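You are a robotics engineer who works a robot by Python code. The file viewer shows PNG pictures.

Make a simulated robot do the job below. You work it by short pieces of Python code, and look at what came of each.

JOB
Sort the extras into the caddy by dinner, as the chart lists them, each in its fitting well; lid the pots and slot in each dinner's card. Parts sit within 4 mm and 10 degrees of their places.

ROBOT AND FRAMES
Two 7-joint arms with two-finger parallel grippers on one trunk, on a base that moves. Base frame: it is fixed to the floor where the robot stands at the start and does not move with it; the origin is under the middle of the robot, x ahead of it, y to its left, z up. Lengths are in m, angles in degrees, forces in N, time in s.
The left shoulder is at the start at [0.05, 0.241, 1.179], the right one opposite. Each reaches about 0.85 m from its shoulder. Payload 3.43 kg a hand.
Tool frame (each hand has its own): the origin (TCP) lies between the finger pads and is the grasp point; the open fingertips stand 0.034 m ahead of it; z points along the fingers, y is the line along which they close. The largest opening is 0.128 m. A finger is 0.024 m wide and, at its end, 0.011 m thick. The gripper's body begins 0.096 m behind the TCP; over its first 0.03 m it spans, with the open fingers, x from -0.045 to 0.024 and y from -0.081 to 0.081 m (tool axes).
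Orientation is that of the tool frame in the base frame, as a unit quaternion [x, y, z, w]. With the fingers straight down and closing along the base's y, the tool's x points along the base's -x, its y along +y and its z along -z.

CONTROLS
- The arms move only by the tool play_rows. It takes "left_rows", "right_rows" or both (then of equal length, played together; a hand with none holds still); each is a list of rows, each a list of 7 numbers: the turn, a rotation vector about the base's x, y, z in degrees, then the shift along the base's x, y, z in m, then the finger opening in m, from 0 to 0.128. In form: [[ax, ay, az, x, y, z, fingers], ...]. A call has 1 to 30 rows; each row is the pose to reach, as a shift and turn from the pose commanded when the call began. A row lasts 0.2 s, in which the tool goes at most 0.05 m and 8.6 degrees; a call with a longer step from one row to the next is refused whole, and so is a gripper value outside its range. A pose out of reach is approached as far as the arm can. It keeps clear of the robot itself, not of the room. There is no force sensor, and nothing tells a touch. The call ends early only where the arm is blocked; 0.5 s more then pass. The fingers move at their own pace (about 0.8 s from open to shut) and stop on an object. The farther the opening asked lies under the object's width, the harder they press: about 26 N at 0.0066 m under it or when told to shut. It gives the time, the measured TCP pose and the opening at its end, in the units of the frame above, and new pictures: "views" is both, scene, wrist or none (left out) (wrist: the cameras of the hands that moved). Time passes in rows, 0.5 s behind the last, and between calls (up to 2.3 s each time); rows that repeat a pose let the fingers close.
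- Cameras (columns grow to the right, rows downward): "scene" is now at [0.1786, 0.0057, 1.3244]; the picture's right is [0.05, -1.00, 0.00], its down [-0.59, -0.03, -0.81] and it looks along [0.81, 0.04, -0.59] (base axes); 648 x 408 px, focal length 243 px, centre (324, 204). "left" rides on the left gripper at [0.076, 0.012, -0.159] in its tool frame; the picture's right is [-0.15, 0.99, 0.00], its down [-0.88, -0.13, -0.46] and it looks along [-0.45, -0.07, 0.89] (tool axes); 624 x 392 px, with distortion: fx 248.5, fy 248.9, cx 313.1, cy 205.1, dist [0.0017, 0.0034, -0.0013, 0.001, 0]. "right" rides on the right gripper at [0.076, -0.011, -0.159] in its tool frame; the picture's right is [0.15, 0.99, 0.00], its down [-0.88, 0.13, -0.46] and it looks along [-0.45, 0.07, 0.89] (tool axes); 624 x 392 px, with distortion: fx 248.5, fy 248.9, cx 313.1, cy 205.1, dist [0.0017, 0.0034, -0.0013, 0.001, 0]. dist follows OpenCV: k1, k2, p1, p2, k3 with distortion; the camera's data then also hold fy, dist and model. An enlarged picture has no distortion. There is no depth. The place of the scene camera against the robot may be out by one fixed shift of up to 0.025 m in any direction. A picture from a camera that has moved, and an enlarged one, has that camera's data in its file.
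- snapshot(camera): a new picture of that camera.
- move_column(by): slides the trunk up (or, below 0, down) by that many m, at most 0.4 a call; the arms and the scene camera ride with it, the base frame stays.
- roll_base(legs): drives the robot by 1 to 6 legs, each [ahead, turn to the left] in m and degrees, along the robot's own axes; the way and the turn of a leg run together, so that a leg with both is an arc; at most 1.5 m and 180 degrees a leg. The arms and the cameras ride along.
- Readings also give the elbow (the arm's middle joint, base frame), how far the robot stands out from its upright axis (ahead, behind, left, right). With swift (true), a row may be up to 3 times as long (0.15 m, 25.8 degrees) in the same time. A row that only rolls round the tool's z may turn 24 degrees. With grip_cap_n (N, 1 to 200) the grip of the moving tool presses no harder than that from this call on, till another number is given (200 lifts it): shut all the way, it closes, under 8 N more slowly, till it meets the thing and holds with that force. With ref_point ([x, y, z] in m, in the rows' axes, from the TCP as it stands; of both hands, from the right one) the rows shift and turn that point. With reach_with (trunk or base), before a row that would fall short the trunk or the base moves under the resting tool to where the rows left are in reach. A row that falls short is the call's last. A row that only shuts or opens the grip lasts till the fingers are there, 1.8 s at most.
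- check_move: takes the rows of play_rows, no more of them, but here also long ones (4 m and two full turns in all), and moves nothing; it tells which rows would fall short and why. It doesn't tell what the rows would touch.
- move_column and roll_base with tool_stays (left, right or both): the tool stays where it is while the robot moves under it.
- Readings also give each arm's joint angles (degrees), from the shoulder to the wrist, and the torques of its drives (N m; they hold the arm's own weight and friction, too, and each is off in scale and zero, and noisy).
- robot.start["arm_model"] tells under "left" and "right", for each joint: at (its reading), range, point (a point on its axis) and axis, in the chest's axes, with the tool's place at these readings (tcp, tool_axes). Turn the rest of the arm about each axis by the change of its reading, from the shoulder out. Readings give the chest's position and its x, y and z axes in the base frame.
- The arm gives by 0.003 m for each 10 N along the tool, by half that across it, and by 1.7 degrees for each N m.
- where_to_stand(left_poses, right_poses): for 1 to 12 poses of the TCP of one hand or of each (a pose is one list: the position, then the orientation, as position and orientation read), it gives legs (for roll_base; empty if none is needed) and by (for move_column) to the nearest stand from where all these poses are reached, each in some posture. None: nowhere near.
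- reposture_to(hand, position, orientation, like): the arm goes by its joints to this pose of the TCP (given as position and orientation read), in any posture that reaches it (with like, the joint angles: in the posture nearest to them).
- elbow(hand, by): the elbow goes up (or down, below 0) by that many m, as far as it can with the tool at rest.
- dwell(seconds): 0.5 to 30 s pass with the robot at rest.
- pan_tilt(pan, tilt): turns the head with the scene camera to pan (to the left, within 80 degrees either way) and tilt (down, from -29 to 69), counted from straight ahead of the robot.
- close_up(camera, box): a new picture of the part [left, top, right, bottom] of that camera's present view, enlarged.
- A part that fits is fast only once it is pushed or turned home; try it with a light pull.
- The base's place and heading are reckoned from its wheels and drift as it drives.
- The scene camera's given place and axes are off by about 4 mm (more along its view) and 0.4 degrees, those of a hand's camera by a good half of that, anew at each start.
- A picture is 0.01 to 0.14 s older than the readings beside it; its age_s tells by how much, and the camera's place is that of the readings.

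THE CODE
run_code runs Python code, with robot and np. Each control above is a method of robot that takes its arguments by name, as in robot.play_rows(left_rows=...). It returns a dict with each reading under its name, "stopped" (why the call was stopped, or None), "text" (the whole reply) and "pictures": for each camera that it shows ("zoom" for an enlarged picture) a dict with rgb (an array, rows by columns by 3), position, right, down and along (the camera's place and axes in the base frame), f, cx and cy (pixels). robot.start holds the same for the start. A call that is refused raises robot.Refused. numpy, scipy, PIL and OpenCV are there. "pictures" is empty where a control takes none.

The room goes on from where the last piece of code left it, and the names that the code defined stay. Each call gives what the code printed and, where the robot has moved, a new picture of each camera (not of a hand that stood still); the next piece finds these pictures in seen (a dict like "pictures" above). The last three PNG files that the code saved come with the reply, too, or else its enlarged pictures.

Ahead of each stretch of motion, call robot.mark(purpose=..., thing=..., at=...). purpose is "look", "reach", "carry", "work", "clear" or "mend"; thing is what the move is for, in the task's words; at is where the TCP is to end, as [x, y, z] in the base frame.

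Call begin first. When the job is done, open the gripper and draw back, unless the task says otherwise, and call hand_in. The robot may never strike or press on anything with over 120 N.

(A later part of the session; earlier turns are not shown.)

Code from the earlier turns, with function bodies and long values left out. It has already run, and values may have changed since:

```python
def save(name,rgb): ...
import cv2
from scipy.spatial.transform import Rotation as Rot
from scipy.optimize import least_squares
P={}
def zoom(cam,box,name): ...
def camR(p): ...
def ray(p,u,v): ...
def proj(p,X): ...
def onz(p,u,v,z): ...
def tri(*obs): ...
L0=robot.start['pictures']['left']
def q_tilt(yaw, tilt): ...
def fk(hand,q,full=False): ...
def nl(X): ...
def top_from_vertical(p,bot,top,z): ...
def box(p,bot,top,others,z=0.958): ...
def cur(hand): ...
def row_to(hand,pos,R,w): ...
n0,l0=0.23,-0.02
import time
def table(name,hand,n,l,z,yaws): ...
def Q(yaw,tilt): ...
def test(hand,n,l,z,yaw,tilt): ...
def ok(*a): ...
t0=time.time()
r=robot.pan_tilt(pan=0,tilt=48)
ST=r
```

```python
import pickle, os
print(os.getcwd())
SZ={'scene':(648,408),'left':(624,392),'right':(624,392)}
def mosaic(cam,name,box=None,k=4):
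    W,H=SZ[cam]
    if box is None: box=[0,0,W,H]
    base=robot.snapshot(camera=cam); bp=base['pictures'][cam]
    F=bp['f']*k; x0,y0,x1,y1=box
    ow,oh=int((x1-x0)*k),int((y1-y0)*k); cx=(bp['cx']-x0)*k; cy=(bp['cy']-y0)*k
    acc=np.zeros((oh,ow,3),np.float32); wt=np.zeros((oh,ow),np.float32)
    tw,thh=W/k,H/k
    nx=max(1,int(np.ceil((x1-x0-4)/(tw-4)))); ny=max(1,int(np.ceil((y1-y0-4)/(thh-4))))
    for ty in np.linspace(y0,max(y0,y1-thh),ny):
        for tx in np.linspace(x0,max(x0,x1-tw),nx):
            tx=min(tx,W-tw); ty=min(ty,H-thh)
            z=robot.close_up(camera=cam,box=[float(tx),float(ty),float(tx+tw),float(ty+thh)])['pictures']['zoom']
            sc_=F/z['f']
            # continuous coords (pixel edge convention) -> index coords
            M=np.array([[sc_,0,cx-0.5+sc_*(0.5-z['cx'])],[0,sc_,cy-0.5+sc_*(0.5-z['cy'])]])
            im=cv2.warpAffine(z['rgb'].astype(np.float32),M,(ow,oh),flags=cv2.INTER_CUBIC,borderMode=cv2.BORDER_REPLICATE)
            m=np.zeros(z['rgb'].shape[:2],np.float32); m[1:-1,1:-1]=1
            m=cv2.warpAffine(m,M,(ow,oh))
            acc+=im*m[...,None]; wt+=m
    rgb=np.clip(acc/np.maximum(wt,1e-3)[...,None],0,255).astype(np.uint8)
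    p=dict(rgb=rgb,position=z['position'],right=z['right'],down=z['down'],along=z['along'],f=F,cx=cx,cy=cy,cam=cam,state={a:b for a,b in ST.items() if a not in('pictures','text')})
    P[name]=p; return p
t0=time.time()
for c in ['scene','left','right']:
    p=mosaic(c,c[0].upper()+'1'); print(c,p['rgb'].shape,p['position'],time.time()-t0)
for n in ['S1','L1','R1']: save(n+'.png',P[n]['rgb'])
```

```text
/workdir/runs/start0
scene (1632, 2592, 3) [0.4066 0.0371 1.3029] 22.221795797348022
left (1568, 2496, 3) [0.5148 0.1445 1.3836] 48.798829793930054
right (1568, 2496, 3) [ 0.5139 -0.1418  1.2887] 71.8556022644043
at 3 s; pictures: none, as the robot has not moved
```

View /workdir/runs/start0/S1.png

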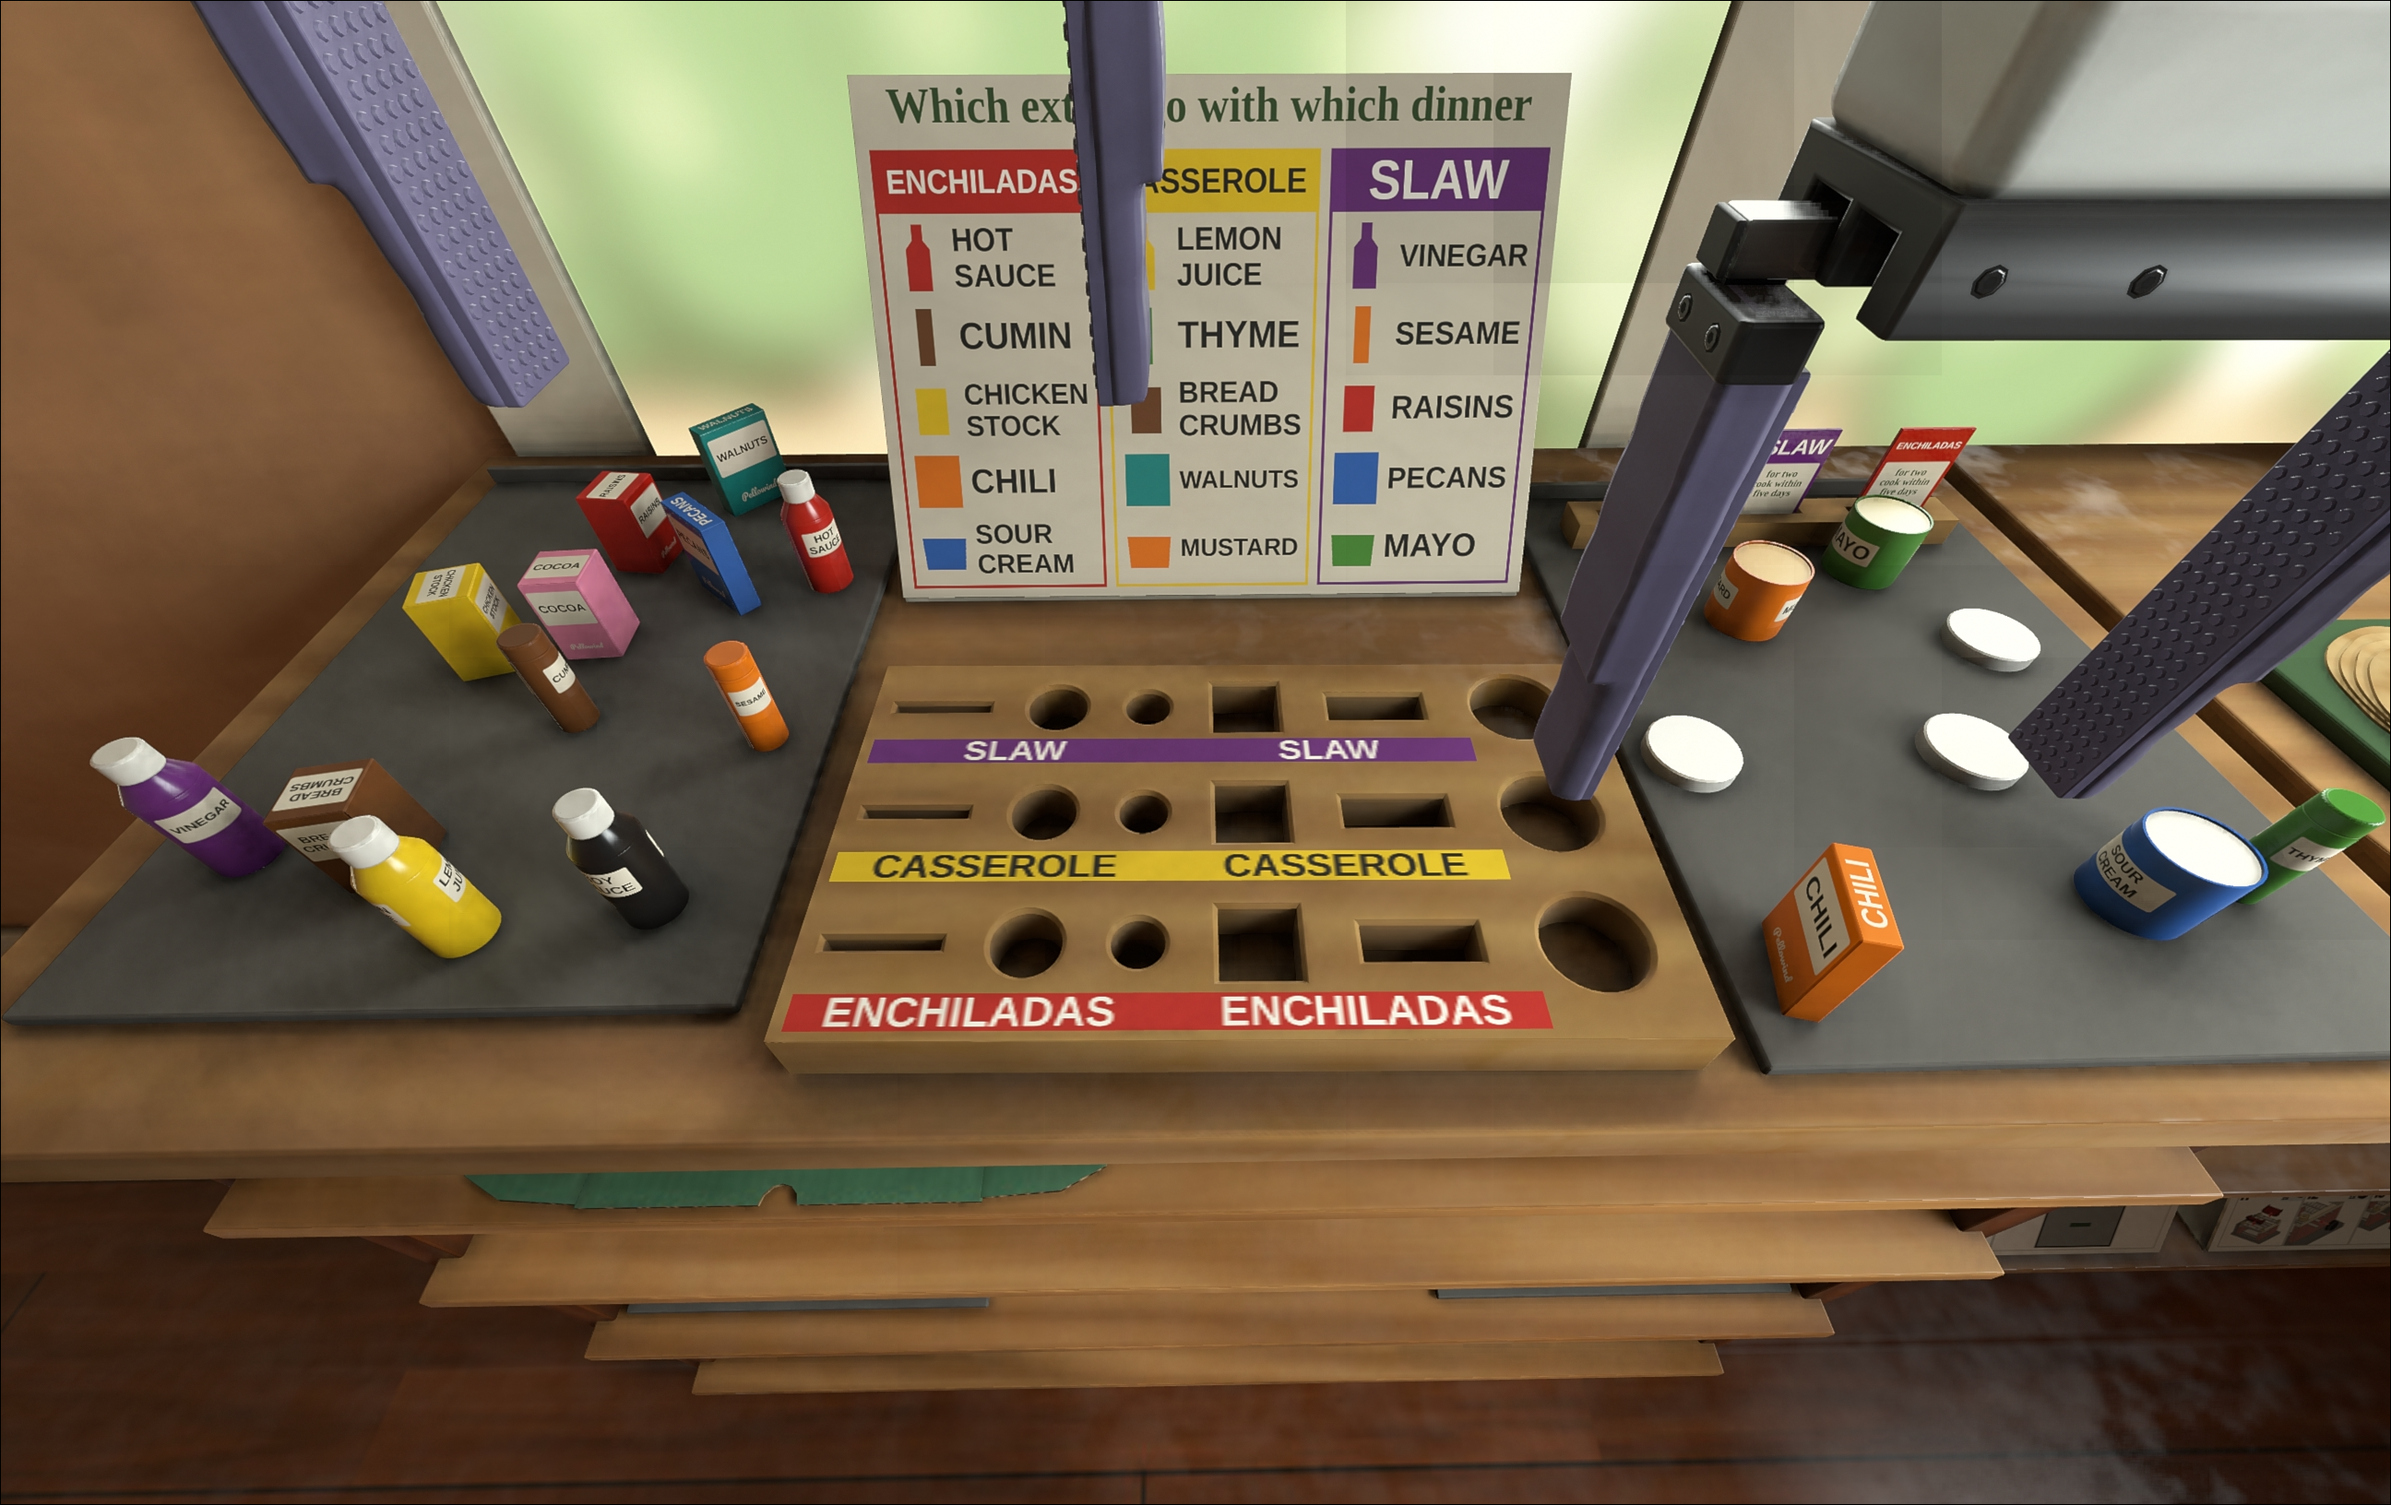

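View /workdir/runs/start0/L1.png

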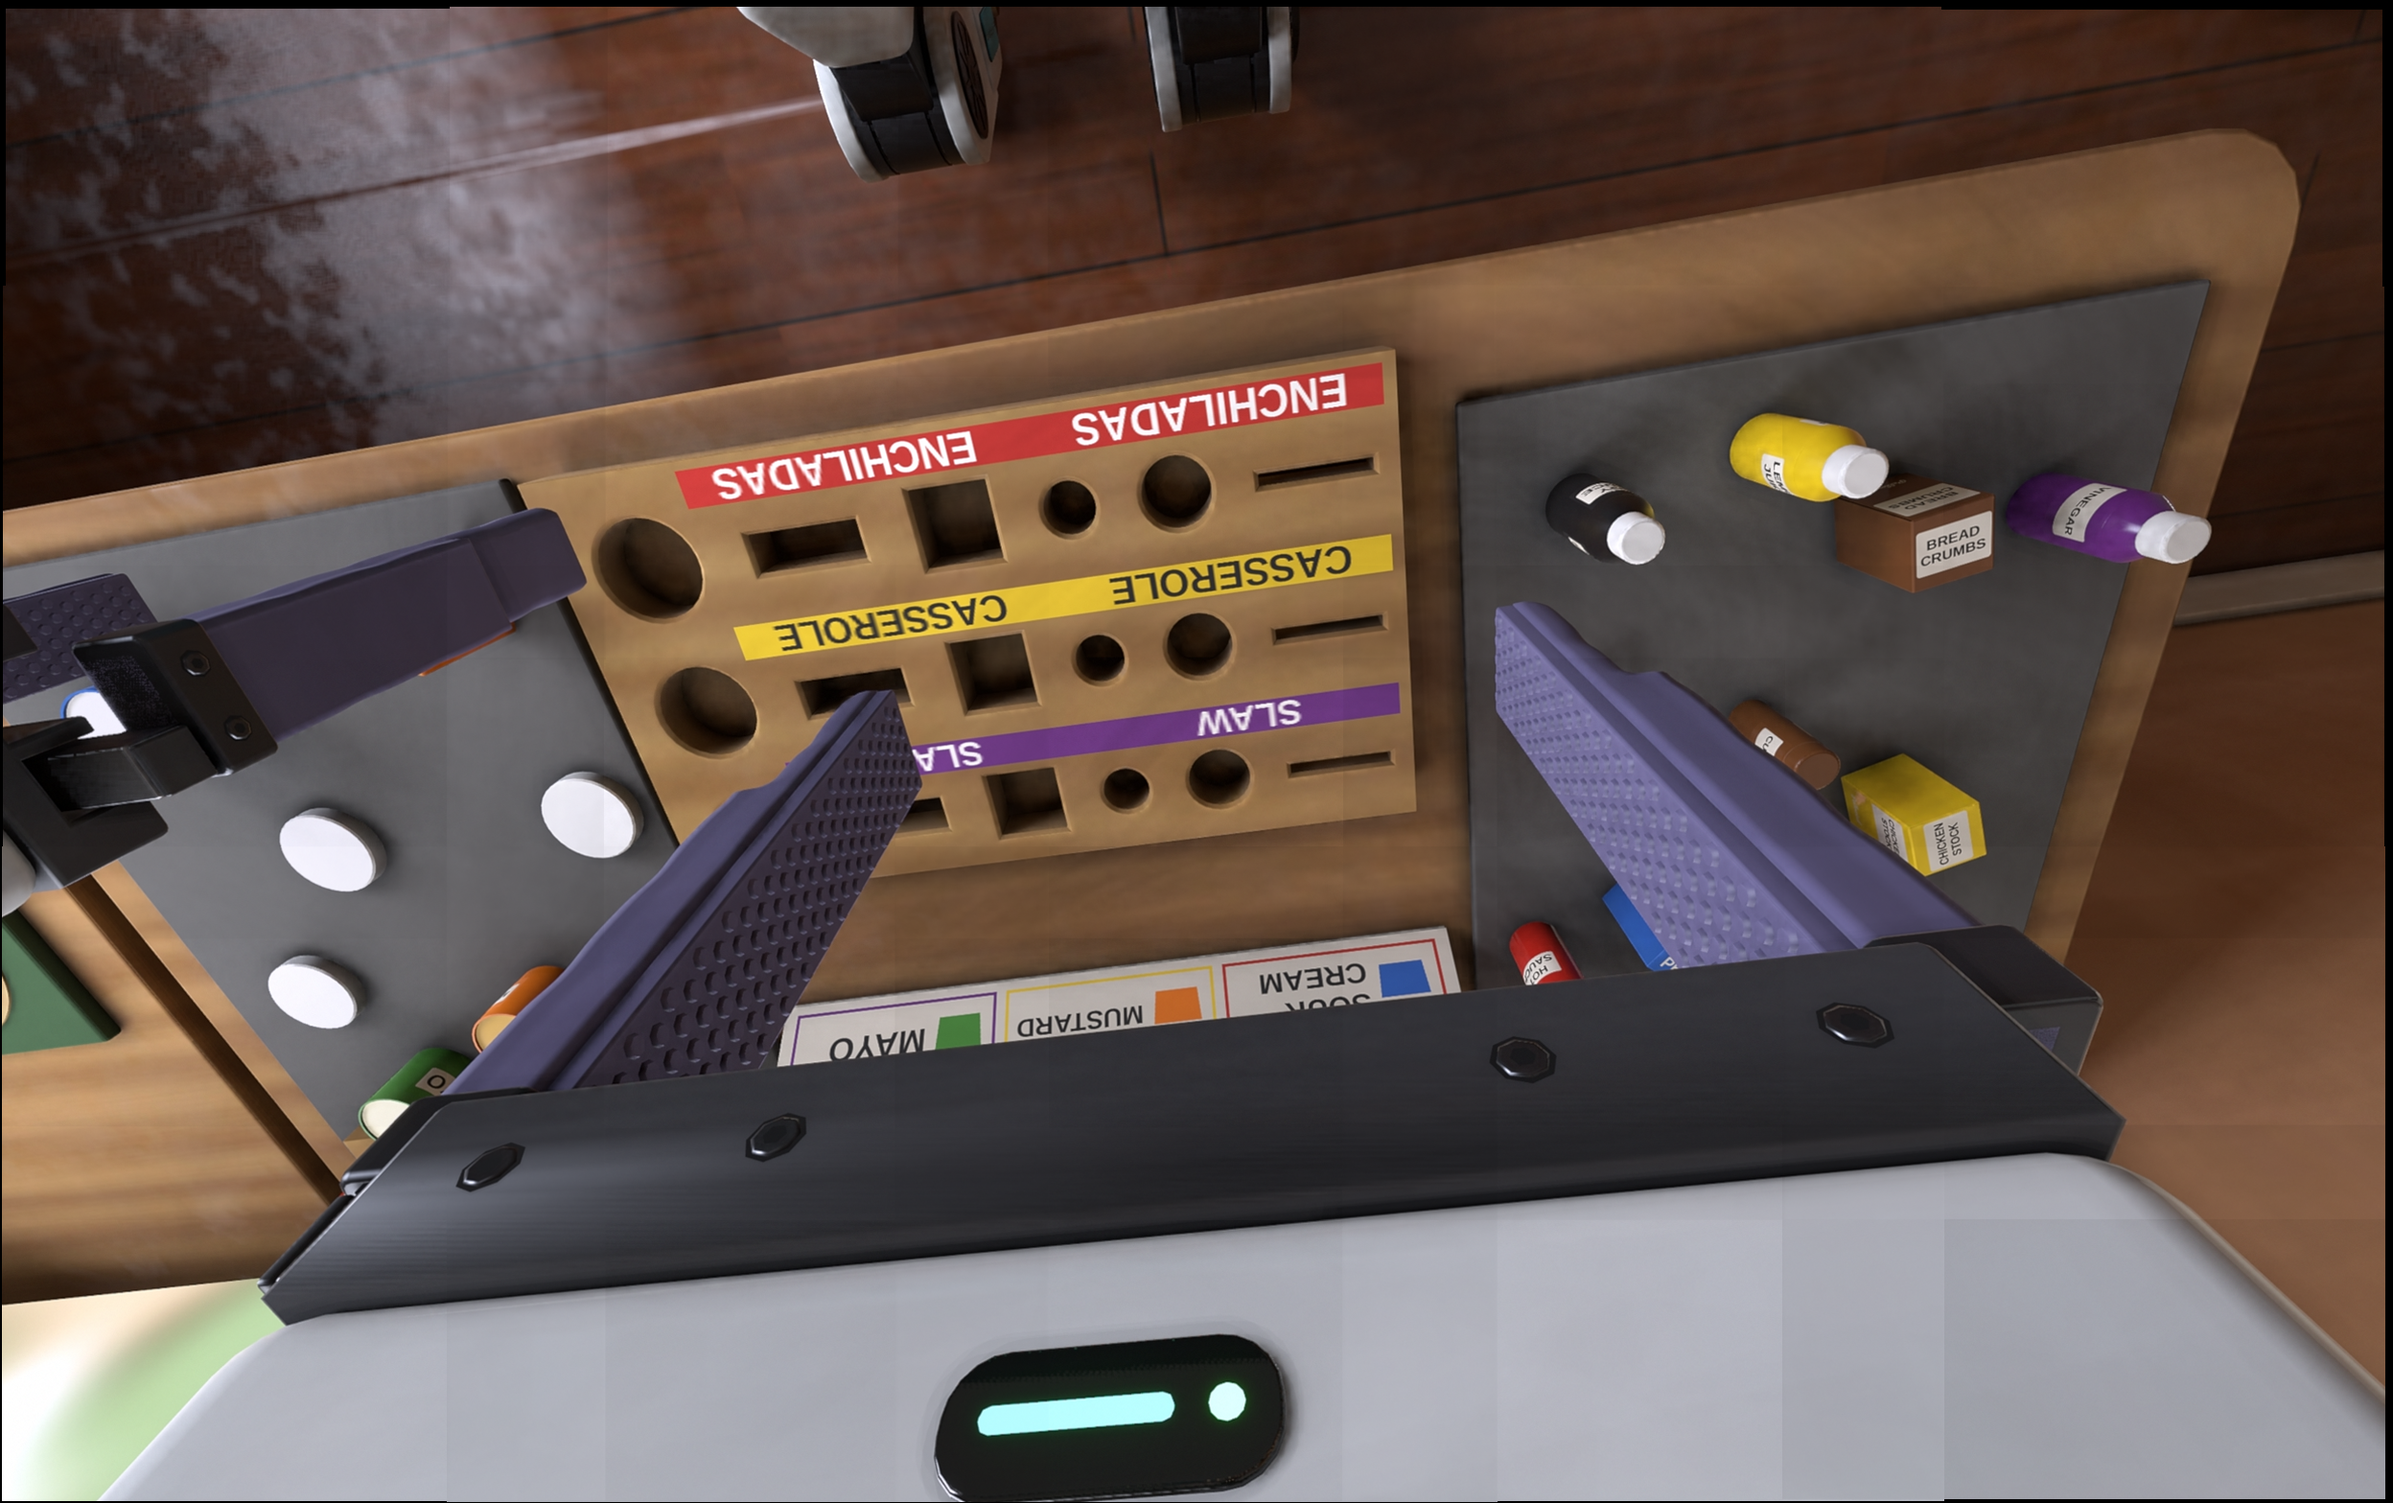

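View /workdir/runs/start0/R1.png

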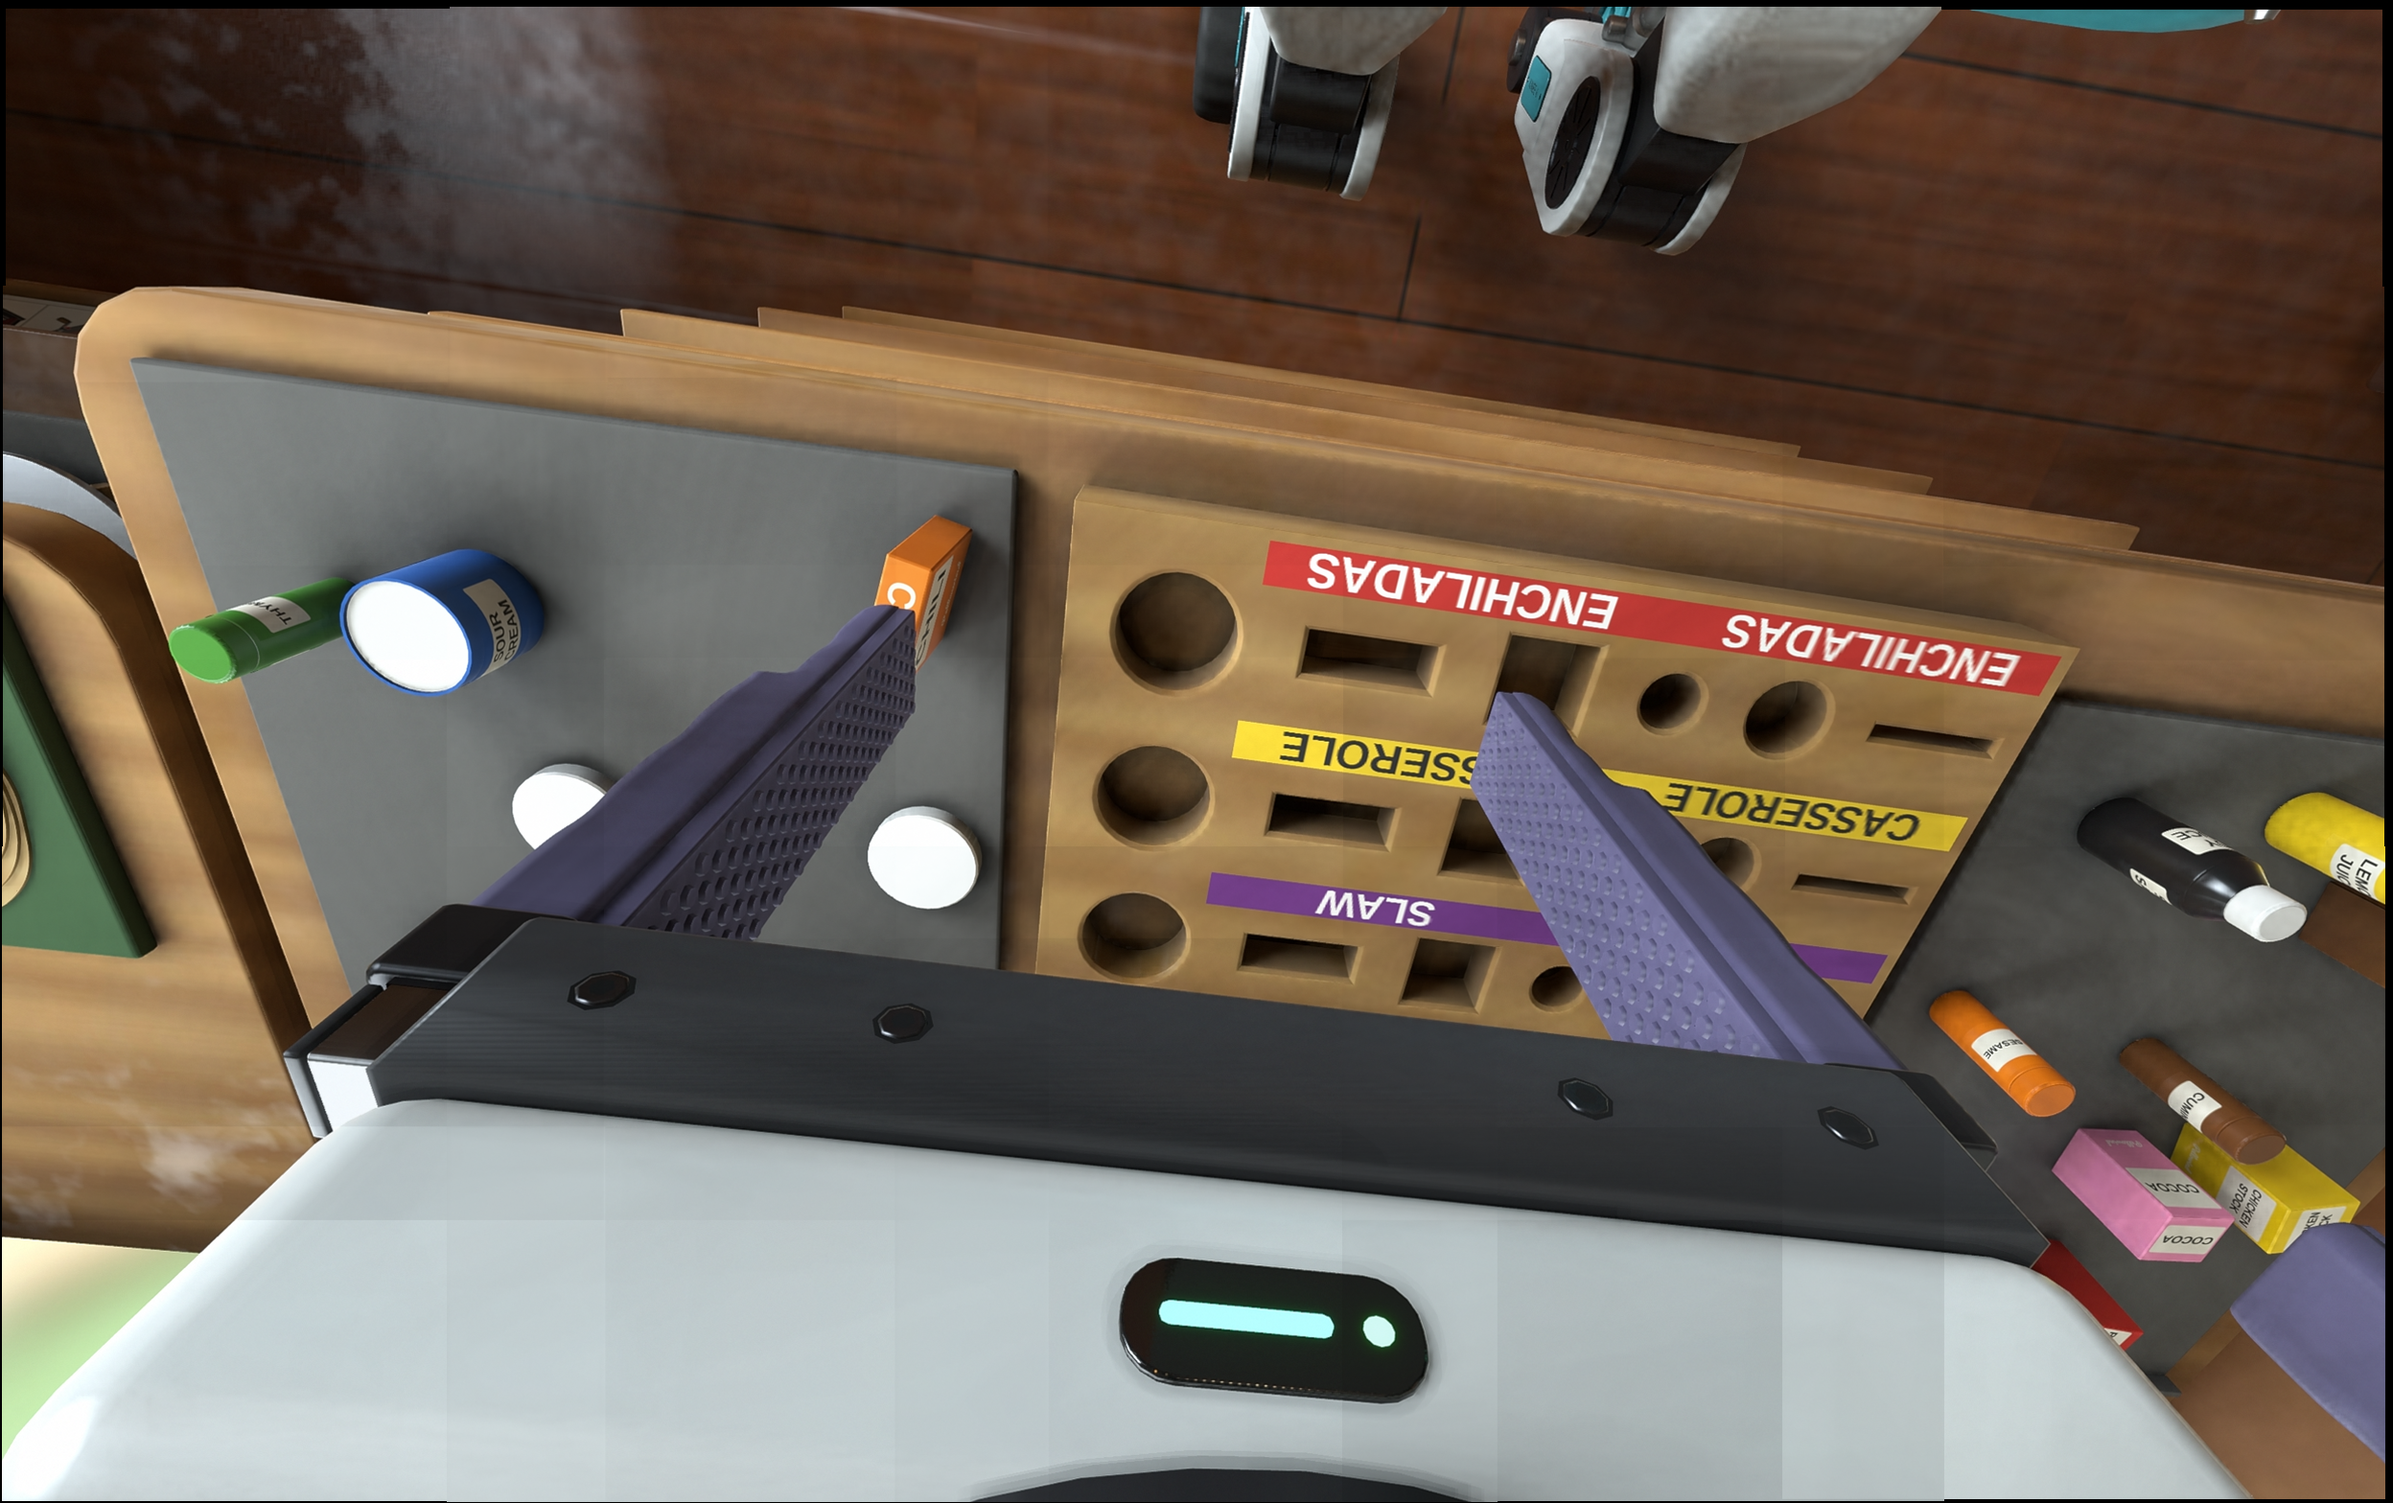

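```python
from scipy import ndimage as ndi
def lab(p):
    if 'lab' not in p:
        x=cv2.cvtColor(p['rgb'].astype(np.float32)/255,cv2.COLOR_RGB2LAB); p['lab']=cv2.GaussianBlur(x,(0,0),0.9)
    return p['lab']
def samp(p,uv):
    L=lab(p); return cv2.remap(L,(uv[...,0]-0.5).astype(np.float32),(uv[...,1]-0.5).astype(np.float32),cv2.INTER_LINEAR,borderMode=cv2.BORDER_REPLICATE)
def edges(p,uv,nrm,rad,sig=None,tang=1.5):
    # returns offset along normal, strength
    ts=np.arange(-rad-1,rad+1.01,0.5); tg=np.c_[-nrm[:,1],nrm[:,0]]
    v=sum(samp(p,(uv+k*tg)[:,None,:]+ts[None,:,None]*nrm[:,None,:]) for k in(-tang,0,tang))/3
    g=np.linalg.norm(v[:,4:]-v[:,:-4],axis=2)/2; tt=ts[2:-2]
    sc=g*np.exp(-0.5*(tt/(sig or rad))**2)
    i=np.clip(sc.argmax(1),1,len(tt)-2); k=np.arange(len(i))
    a_,b_,c_=g[k,i-1],g[k,i],g[k,i+1]; den=a_-2*b_+c_
    off=np.where(den<-1e-6,np.clip(0.5*(a_-c_)/np.where(den<-1e-6,den,-1),-1,1),0)
    return tt[i]+0.5*off,b_
def fitline(p,A,B,rad=5):
    A=np.array(A,float);B=np.array(B,float); d=(B-A)/np.linalg.norm(B-A); n=np.array([-d[1],d[0]])
    s_=np.linspace(0.12,0.88,60); uv=A+s_[:,None]*(B-A); o,g=edges(p,uv,np.tile(n,(60,1)),rad,sig=rad*0.7)
    r=least_squares(lambda x:(x[0]+x[1]*s_-o)*np.minimum(g/np.median(g),1),[np.median(o),0],loss='cauchy',f_scale=0.3)
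    return np.cross(np.r_[A+n*r.x[0],1],np.r_[B+n*(r.x[0]+r.x[1]),1])
def quad(p,c,rad=4):
    c=np.array(c,float); n=len(c)
    for it in range(2):
        ls=[fitline(p,c[i],c[(i+1)%n],rad if it==0 else 2) for i in range(n)]
        x=np.array([np.cross(ls[i-1],ls[i]) for i in range(n)]); c=x[:,:2]/x[:,2:]
    return c
kS,kH=2592/2408,2496/2408
OBS=[]  # (pic, point name, u, v, sigma)
def addquad(pn,name,c,k,use=(0,1,2,3),sig=0.5):
    c0=np.array(c)*k; c=quad(P[pn],c0); print(pn,name,np.round(np.linalg.norm(c-c0,axis=1),1))
    for i in use: OBS.append((pn,f'{name}{i}',*c[i],sig))
addquad('S1','red',[(787,1039),(1564,1035),(1554,998),(798,1001)],kS)
addquad('S1','yel',[(834,888),(1521,885),(1514,855),(843,858)],kS)
addquad('S1','pur',[(873,768),(1487,766),(1481,743),(880,744)],kS)
addquad('L1','red',[(1391,365),(679,475),(692,512),(1393,406)],kH)
addquad('L1','yel',[(1400,537),(738,631),(750,665),(1402,574)],kH)
addquad('L1','pur',[(1408,687),(920,751),(925,779),(1409,718)],kH,use=(0,3))
addquad('R1','red',[(2075,660),(1278,544),(1271,588),(2054,700)],kH)
addquad('R1','yel',[(1980,823),(1246,725),(1240,762),(1961,857)],kH)
addquad('R1','pur',[(1900,962),(1219,878),(1213,909),(1885,990)],kH)
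def addpt(name,sig=2.0,**kw):
    for pn,(u,v) in kw.items():
        k=kS if pn[0]=='S' else kH; OBS.append((pn,name,u*k,v*k,sig))
addpt('vinT',S1=(120,761),L1=(2195,543))
addpt('lemT',S1=(359,839),L1=(1874,477))
addpt('soyT',S1=(583,812),L1=(1650,544),R1=(2294,926))
addpt('sesT',S1=(732,658),R1=(2063,1105))
addpt('cumT',S1=(522,640),L1=(1832,774),R1=(2277,1152))
addpt('thyT',S1=(2370,815),R1=(203,658))
addpt('lid1T',S1=(1706,753),L1=(592,823),R1=(928,868))
addpt('lid3T',S1=(2007,640),L1=(314,1001))
addpt('sourT',S1=(2220,857),R1=(410,642))
addpt('matLFL',S1=(3,1026),L1=(2222,284))
addpt('chartBL',S1=(909,602),L1=(1456,934))
addpt('sh1R',S1=(2018,1282),R1=(625,311))
addpt('sh2R',S1=(1846,1341),R1=(763,310))
addpt('sh3R',S1=(1735,1381),R1=(848,308))
addpt('sh1L',S1=(423,1311),R1=(2153,532))
addpt('sh2L',S1=(590,1366),R1=(1945,482))
addpt('sh3L',S1=(697,1402),R1=(1811,449))
CAL={c:np.zeros(6) for c in SZ}; SHOT={}
def corr(p,cal,shot=None):
    R=camR(p); pos=np.array(p['position'],float)
    R2=R@Rot.from_rotvec(cal[3:]).as_matrix(); pos2=pos+R@cal[:3]
    if shot is not None: R2=Rot.from_rotvec(shot[3:]).as_matrix()@R2; pos2=pos2+shot[:3]
    q=dict(p); q.update(position=pos2,right=R2[:,0],down=R2[:,1],along=R2[:,2]); return q
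def C(name):
    p=P[name]; lab(p); return corr(p,CAL[p['cam']],SHOT.get(name))
def BA(extra=None,verbose=True):
    names=sorted({o[1] for o in OBS}); pics=sorted({o[0] for o in OBS})
    names=[n for n in names if sum(o[1]==n for o in OBS)>=2]
    X0=np.array([tri(*[(C(o[0]),o[2],o[3]) for o in OBS if o[1]==n])[0] for n in names])
    cams=list(SZ); idx={n:i for i,n in enumerate(names)}
    by={pn:(np.array([idx[o[1]] for o in OBS if o[0]==pn and o[1] in idx]),np.array([o[2:] for o in OBS if o[0]==pn and o[1] in idx])) for pn in pics}
    pri={'scene':np.r_[[0.012]*3,[0.005]*3],'left':np.r_[[0.0018]*3,[0.003]*3],'right':np.r_[[0.0018]*3,[0.003]*3]}
    ps=np.r_[[0.0003]*3,[0.0006]*3]
    def unpack(x): return {c:x[6*i:6*i+6] for i,c in enumerate(cams)},{pn:x[18+6*i:24+6*i] for i,pn in enumerate(pics)},x[18+6*len(pics):].reshape(-1,3)
    def res(x,show=False):
        cal,sh,X=unpack(x); out=[cal[c]/pri[c] for c in cams]+[sh[pn]/ps for pn in pics]
        for pn in pics:
            i,m=by[pn]; e=proj(corr(P[pn],cal[P[pn]['cam']],sh[pn]),X[i])-m[:,:2]; out.append((e/m[:,2:]).ravel())
            if show: print(pn,'rms',np.sqrt((e**2).mean()).round(2),[(names[j],np.round(ee,1).tolist()) for j,ee,sg in zip(i,e,m[:,2]) if np.abs(ee).max()>2.5*sg])
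        zs=[X[idx[n],2] for n in names if n[:3] in('red','yel','pur')]; out.append((np.array(zs)-np.mean(zs))/0.0002)
        if extra: out.append(extra(cal,sh,dict(zip(names,X))))
        return np.concatenate(out)
    x0=np.r_[np.concatenate([CAL[c] for c in cams]),np.concatenate([SHOT.get(pn,np.zeros(6)) for pn in pics]),X0.ravel()]
    r=least_squares(res,x0,x_scale=0.001,loss='soft_l1',f_scale=2.0); cal,sh,X=unpack(r.x)
    CAL.update(cal); SHOT.update(sh); cov=np.linalg.pinv(r.jac.T@r.jac); sd=np.sqrt(np.diag(cov))
    if verbose:
        res(r.x,True)
        for i,c in enumerate(cams): print(c,(cal[c][:3]*1000).round(1),np.degrees(cal[c][3:]).round(2),'sd',(sd[6*i:6*i+3]*1000).round(1),np.degrees(sd[6*i+3:6*i+6]).round(2))
        for pn in pics: print(pn,(sh[pn][:3]*1000).round(2),np.degrees(sh[pn][3:]).round(3))
        j=18+6*len(pics)+3*idx['yel1']; print('sd point',(sd[j:j+3]*1000).round(2))
    return dict(zip(names,X))
PT=BA()
for n in PT: print(n,PT[n],nl(PT[n]))
```

```text
S1 red [0.8 1.7 0.3 0.9]
S1 yel [0.7 1.6 1.2 1.4]
S1 pur [0.8 1.2 0.3 1.4]
L1 red [0.4 0.6 1.3 0.9]
L1 yel [0.4 0.6 0.6 0.1]
L1 pur [0.6 3.5 1.6 0.2]
R1 red [1.  0.1 0.9 2.3]
R1 yel [0.8 0.2 0.8 0.1]
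R1 pur [0.6 0.3 0.7 2. ]
L1 rms 0.4 []
R1 rms 0.57 []
S1 rms 0.58 []
scene [ 4.6 15.4  9.9] [-0.08  0.09  0.17] sd [1.5 1.8 2.1] [0.1  0.12 0.11]
left [0.7 0.1 2.9] [ 0.03  0.11 -0.23] sd [1.8 1.4 2.1] [0.13 0.12 0.13]
right [-0.2  0.  -3.8] [-0.02  0.04  0.15] sd [1.7 1.5 2.1] [0.1  0.1  0.12]
L1 [ 0.03  0.02 -0.06] [0.    0.001 0.009]
R1 [-0.03 -0.01  0.07] [ 0.004  0.    -0.004]
S1 [-0.   -0.   -0.01] [ 0.001  0.001 -0.003]
sd point [2.14 1.64 4.2 ]
chartBL [0.8611 0.2893 0.9025] [0.8921 0.1713 0.9025]
cumT [0.722  0.4375 0.9702] [0.7741 0.3368 0.9702]
lemT [0.5835 0.4077 0.9847] [0.6328 0.3258 0.9847]
lid1T [ 0.771  -0.2035  0.9139] [ 0.7368 -0.3049  0.9139]
lid3T [ 0.8913 -0.4116  0.9159] [ 0.8281 -0.5274  0.9159]
matLFL [0.5173 0.5896 0.9038] [0.5916 0.515  0.9038]
pur0 [0.6891 0.2408 0.9328] [0.7151 0.1463 0.9328]
pur1 [ 0.729  -0.0763  0.9328] [ 0.7122 -0.1732  0.9328]
pur2 [ 0.7459 -0.0741  0.9328] [ 0.7292 -0.1734  0.9328]
pur3 [0.7059 0.2429 0.9328] [0.7321 0.1461 0.9328]
red0 [0.5424 0.222  0.9327] [0.5672 0.1474 0.9327]
red1 [ 0.5826 -0.0949  0.9327] [ 0.5646 -0.1721  0.9327]
red2 [ 0.5994 -0.0928  0.9328] [ 0.5815 -0.1722  0.9328]
red3 [0.5592 0.2242 0.9327] [0.5842 0.1472 0.9327]
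sesT [0.7209 0.3174 0.9722] [0.7569 0.2179 0.9722]
sh1L [0.4702 0.5923 0.5564] [0.5453 0.5239 0.5564]
sh1R [ 0.6239 -0.5217  0.5601] [ 0.5484 -0.6006  0.5601]
sh2L [0.4706 0.5908 0.3285] [0.5455 0.5225 0.3285]
sh2R [ 0.6255 -0.5224  0.3289] [ 0.5499 -0.6015  0.3289]
sh3L [0.4706 0.5953 0.0907] [0.5461 0.5268 0.0907]
sh3R [ 0.6251 -0.5217  0.1011] [ 0.5496 -0.6007  0.1011]
sourT [ 0.6988 -0.3965  0.9497] [ 0.6394 -0.4866  0.9497]
soyT [0.6081 0.3237 0.9848] [0.646  0.2393 0.9848]
thyT [ 0.715  -0.4537  0.9681] [ 0.6477 -0.5454  0.9681]
vinT [0.6116 0.5484 0.9832] [0.6796 0.4615 0.9832]
yel0 [0.6156 0.2315 0.9328] [0.641  0.1469 0.9328]
yel1 [ 0.6557 -0.0857  0.9328] [ 0.6383 -0.1728  0.9328]
yel2 [ 0.6727 -0.0835  0.9328] [ 0.6555 -0.1729  0.9328]
yel3 [0.6326 0.2336 0.9328] [0.6582 0.1468 0.9328]
at 3 s; pictures: none, as the robot has not moved
```

```python
d=PT['red1']-PT['red0']+PT['yel1']-PT['yel0']+PT['pur1']-PT['pur0']; th=np.arctan2(d[0],-d[1]); print('caddy yaw',np.degrees(th))
nv=np.array([np.cos(th),np.sin(th),0]); lv=np.array([-np.sin(th),np.cos(th),0])
def B_(n,l,z): return n*nv+l*lv+np.array([0,0,z])
S=C('S1')
def s1(u,v,z): return nl(onz(S,u*kS,v*kS,z))
print('edge',s1(1200,1150,0.897),nl(onz(C('L1'),1200*kH,304*kH,0.897)),'robot',nl(np.array(ST['chest position'])))
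zm=0.903
for n,u,v,h in [('vin',120,761,.081),('lem',359,839,.081),('soy',583,812,.081),('hot',799,481,.081),('ses',732,658,.068),('cum',522,640,.068),('thy',2370,815,.068),
  ('bread',322,797,.062),('stock',447,590,.062),('cocoa',562,571,.062),('raisin',620,487,.062),('pecan',695,514,.066),('walnut',730,420,.066),('chili',1882,905,.066),
  ('sour',2220,855,.046),('must',1786,568,.046),('mayo',1907,519,.046),('lid1',1706,753,.011),('lid2',1992,750,.011),('lid3',2007,640,.011),('rackL',1577,552,0),('rackR',1960,548,0)]:
    print(n,s1(u,v,zm+h))
```

```text
caddy yaw 7.206024970104694
edge [ 0.5334 -0.0172  0.897 ] [0.5316 0.0745 0.897 ] robot [ 0.2417 -0.0146  1.1793]
vin [0.6747 0.4662 0.984 ]
lem [0.6307 0.3319 0.984 ]
soy [0.6446 0.2453 0.984 ]
hot [0.9067 0.2309 0.984 ]
ses [0.7572 0.2258 0.971 ]
cum [0.772  0.3424 0.971 ]
thy [ 0.65  -0.535  0.971]
bread [0.6692 0.386  0.965 ]
stock [0.8231 0.4143 0.965 ]
cocoa [0.8408 0.3568 0.965 ]
raisin [0.9317 0.3617 0.965 ]
pecan [0.8938 0.2969 0.969 ]
walnut [1.0127 0.3164 0.969 ]
chili [ 0.6055 -0.2975  0.969 ]
sour [ 0.6444 -0.4827  0.949 ]
must [ 0.8622 -0.3793  0.949 ]
mayo [ 0.9151 -0.4818  0.949 ]
lid1 [ 0.74   -0.2984  0.914 ]
lid2 [ 0.7416 -0.4584  0.914 ]
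lid3 [ 0.8347 -0.5225  0.914 ]
rackL [ 0.9447 -0.2874  0.903 ]
rackR [ 0.9482 -0.564   0.903 ]
at 3 s; pictures: none, as the robot has not moved
```

```python
robot.mark(purpose='reach',thing='the far extras and the cards',at=[0.642,0.149,1.224])
r=robot.roll_base(legs=[[0.05,0]]); ST=r; print(r['text'])
print(nl(np.array(ST['chest position'])))
```

```text
clock: 5.8
left_position: [0.6078, 0.1452, 1.2235]
left_orientation: [-0.064, 0.998, 0.0, 0.0]
left_width: 0.1279
left_joint angles: [119.2, 22.8, -73.3, 92.5, -59.1, 114.3, -99.4]
left_joint torques: [10.52, 0.73, 4.94, -2.8, 0.06, -0.01, -0.02]
left_elbow: [0.512, 0.3979, 1.3281]
right_position: [0.603, -0.1185, 1.1286]
right_orientation: [-0.064, 0.998, 0.0, 0.0]
right_width: 0.1278
right_joint angles: [100.2, 44.1, -62.3, 120.2, -64.1, 115.2, -96.2]
right_joint torques: [11.36, -0.65, 5.2, -2.0, 0.05, 0.01, 0.04]
right_elbow: [0.5905, -0.3864, 1.2311]
trunk travel left (down, up): [-0.35, 0.051]
robot x, y, heading: [0.2556, 0.0211, 7.5]
stands out: [0.409, 0.28, 0.41, 0.513]
chest position: [0.2554, 0.0183, 1.1791]
chest axes: [[0.992, 0.126, 0.0], [-0.126, 0.992, 0.0], [0.0, 0.0, 1.0]]
head pan, tilt: [0.0, 47.9]
stopped in leg 1: the robot was blocked (the scanner: something stands in the base's way); the commanded pose is now the measured one
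[ 0.2557 -0.0139  1.1791]
at 6 s; pictures: scene, right, left
```

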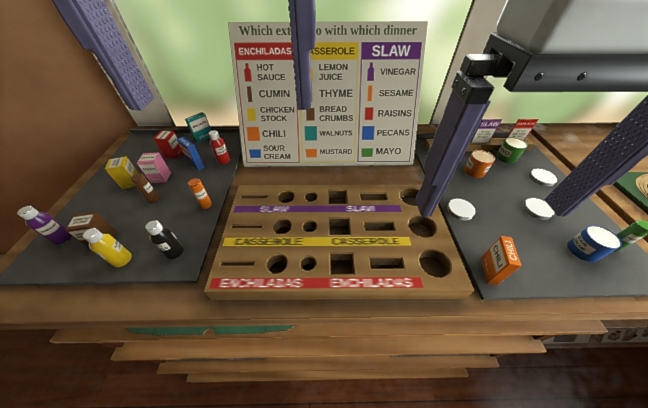

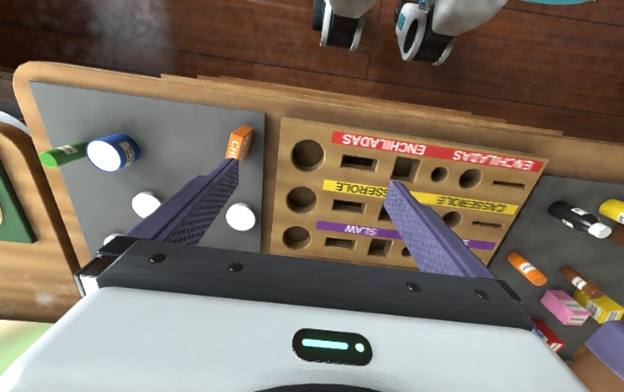

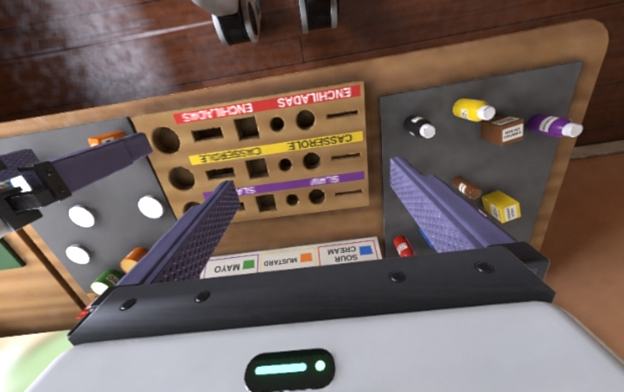

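```python
mosaic('scene','S2',[0,102,648,306]); mosaic('left','L2',[0,60,624,256]); mosaic('right','R2',[0,70,624,350])
from scipy.sparse import lil_matrix
def track(src,dst,name,sig=1.0,win=22):
    # carry a hand-picked point from one picture to a near-identical view
    o=[o for o in OBS if o[0]==src and o[1]==name][0]; g=proj(C(dst),PT[name])[0]
    A=cv2.getRectSubPix(P[src]['rgb'],(2*win+1,)*2,(o[2]-.5,o[3]-.5)).astype(np.float32)
    H,W=P[dst]['rgb'].shape[:2]
    if not(win+12<g[0]<W-win-12 and win+12<g[1]<H-win-12): return
    Bm=cv2.getRectSubPix(P[dst]['rgb'],(2*win+25,)*2,(g[0]-.5,g[1]-.5)).astype(np.float32)
    m=cv2.matchTemplate(Bm,A,cv2.TM_CCOEFF_NORMED); m=cv2.resize(m,None,fx=8,fy=8,interpolation=cv2.INTER_CUBIC)
    _,mx,_,(x,y)=cv2.minMaxLoc(m); 
    if mx>0.9: OBS.append((dst,name,g[0]+(x+.5)/8-.5-12,g[1]+(y+.5)/8-.5-12,o[4]))
def autoquad(pn,name,use=(0,1,2,3),frac=None,rad=8):
    X=np.array([PT[f'{name}{i}'] for i in range(4)])
    c0=proj(C(pn),X); c=quad(P[pn],c0,rad); print(pn,name,np.round(c-c0,1).tolist())
    for i in use: OBS.append((pn,f'{name}{i}',*c[i],0.5))
for pn in ['S2','L2','R2']:
    for nm in ['red','yel','pur']: autoquad(pn,nm,use=(0,3) if (pn,nm)==('L2','pur') else (0,1,2,3))
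for c in 'SLR':
    for o in [o for o in OBS if o[0]==c+'1' and o[1][:3] not in('red','yel','pur')]: track(c+'1',c+'2',o[1])
def crop(pn,box,name,scale=1.0,draw=None):
    p=C(pn) if isinstance(pn,str) else pn; x0,y0,x1,y1=[int(v) for v in box]
    H,W=p['rgb'].shape[:2]; x0=max(x0,0);y0=max(y0,0);x1=min(x1,W);y1=min(y1,H)
    im=cv2.resize(p['rgb'][y0:y1,x0:x1],None,fx=scale,fy=scale,interpolation=cv2.INTER_CUBIC if scale>1 else cv2.INTER_AREA)
    for X in (draw or []):
        uv=(proj(p,X)-[x0,y0])*scale-0.5
        for u in uv:
            if np.all(np.abs(u)<1e4): cv2.circle(im,(int(round(u[0])),int(round(u[1]))),0,(0,255,255),-1)
    if name: save(name,im)
    return im
print(len(OBS))
```

```text
S2 red [[0.3, -0.4], [0.1, -0.7], [0.1, -0.6], [0.2, -0.3]]
S2 yel [[0.3, -0.3], [0.1, -0.5], [0.1, -0.5], [0.3, -0.5]]
S2 pur [[0.4, -0.3], [0.0, -0.4], [0.1, -0.4], [0.2, -0.1]]
L2 red [[1.8, -1.0], [1.6, -0.5], [1.6, -0.3], [1.7, -1.0]]
L2 yel [[1.5, -0.7], [1.5, -0.5], [1.5, -0.3], [1.6, -0.8]]
L2 pur [[1.4, -0.6], [1.6, -0.4], [1.4, -0.5], [1.4, -0.6]]
R2 red [[-0.9, -2.6], [-0.1, -1.5], [-0.1, -1.6], [-0.6, -2.3]]
R2 yel [[-0.2, -2.0], [0.3, -1.0], [0.3, -1.2], [0.1, -2.0]]
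R2 pur [[0.6, -1.8], [0.4, -1.0], [0.4, -0.9], [0.9, -1.8]]
123
at 6 s; pictures: 428_zoom.png, 429_zoom.png, 430_zoom.png
```

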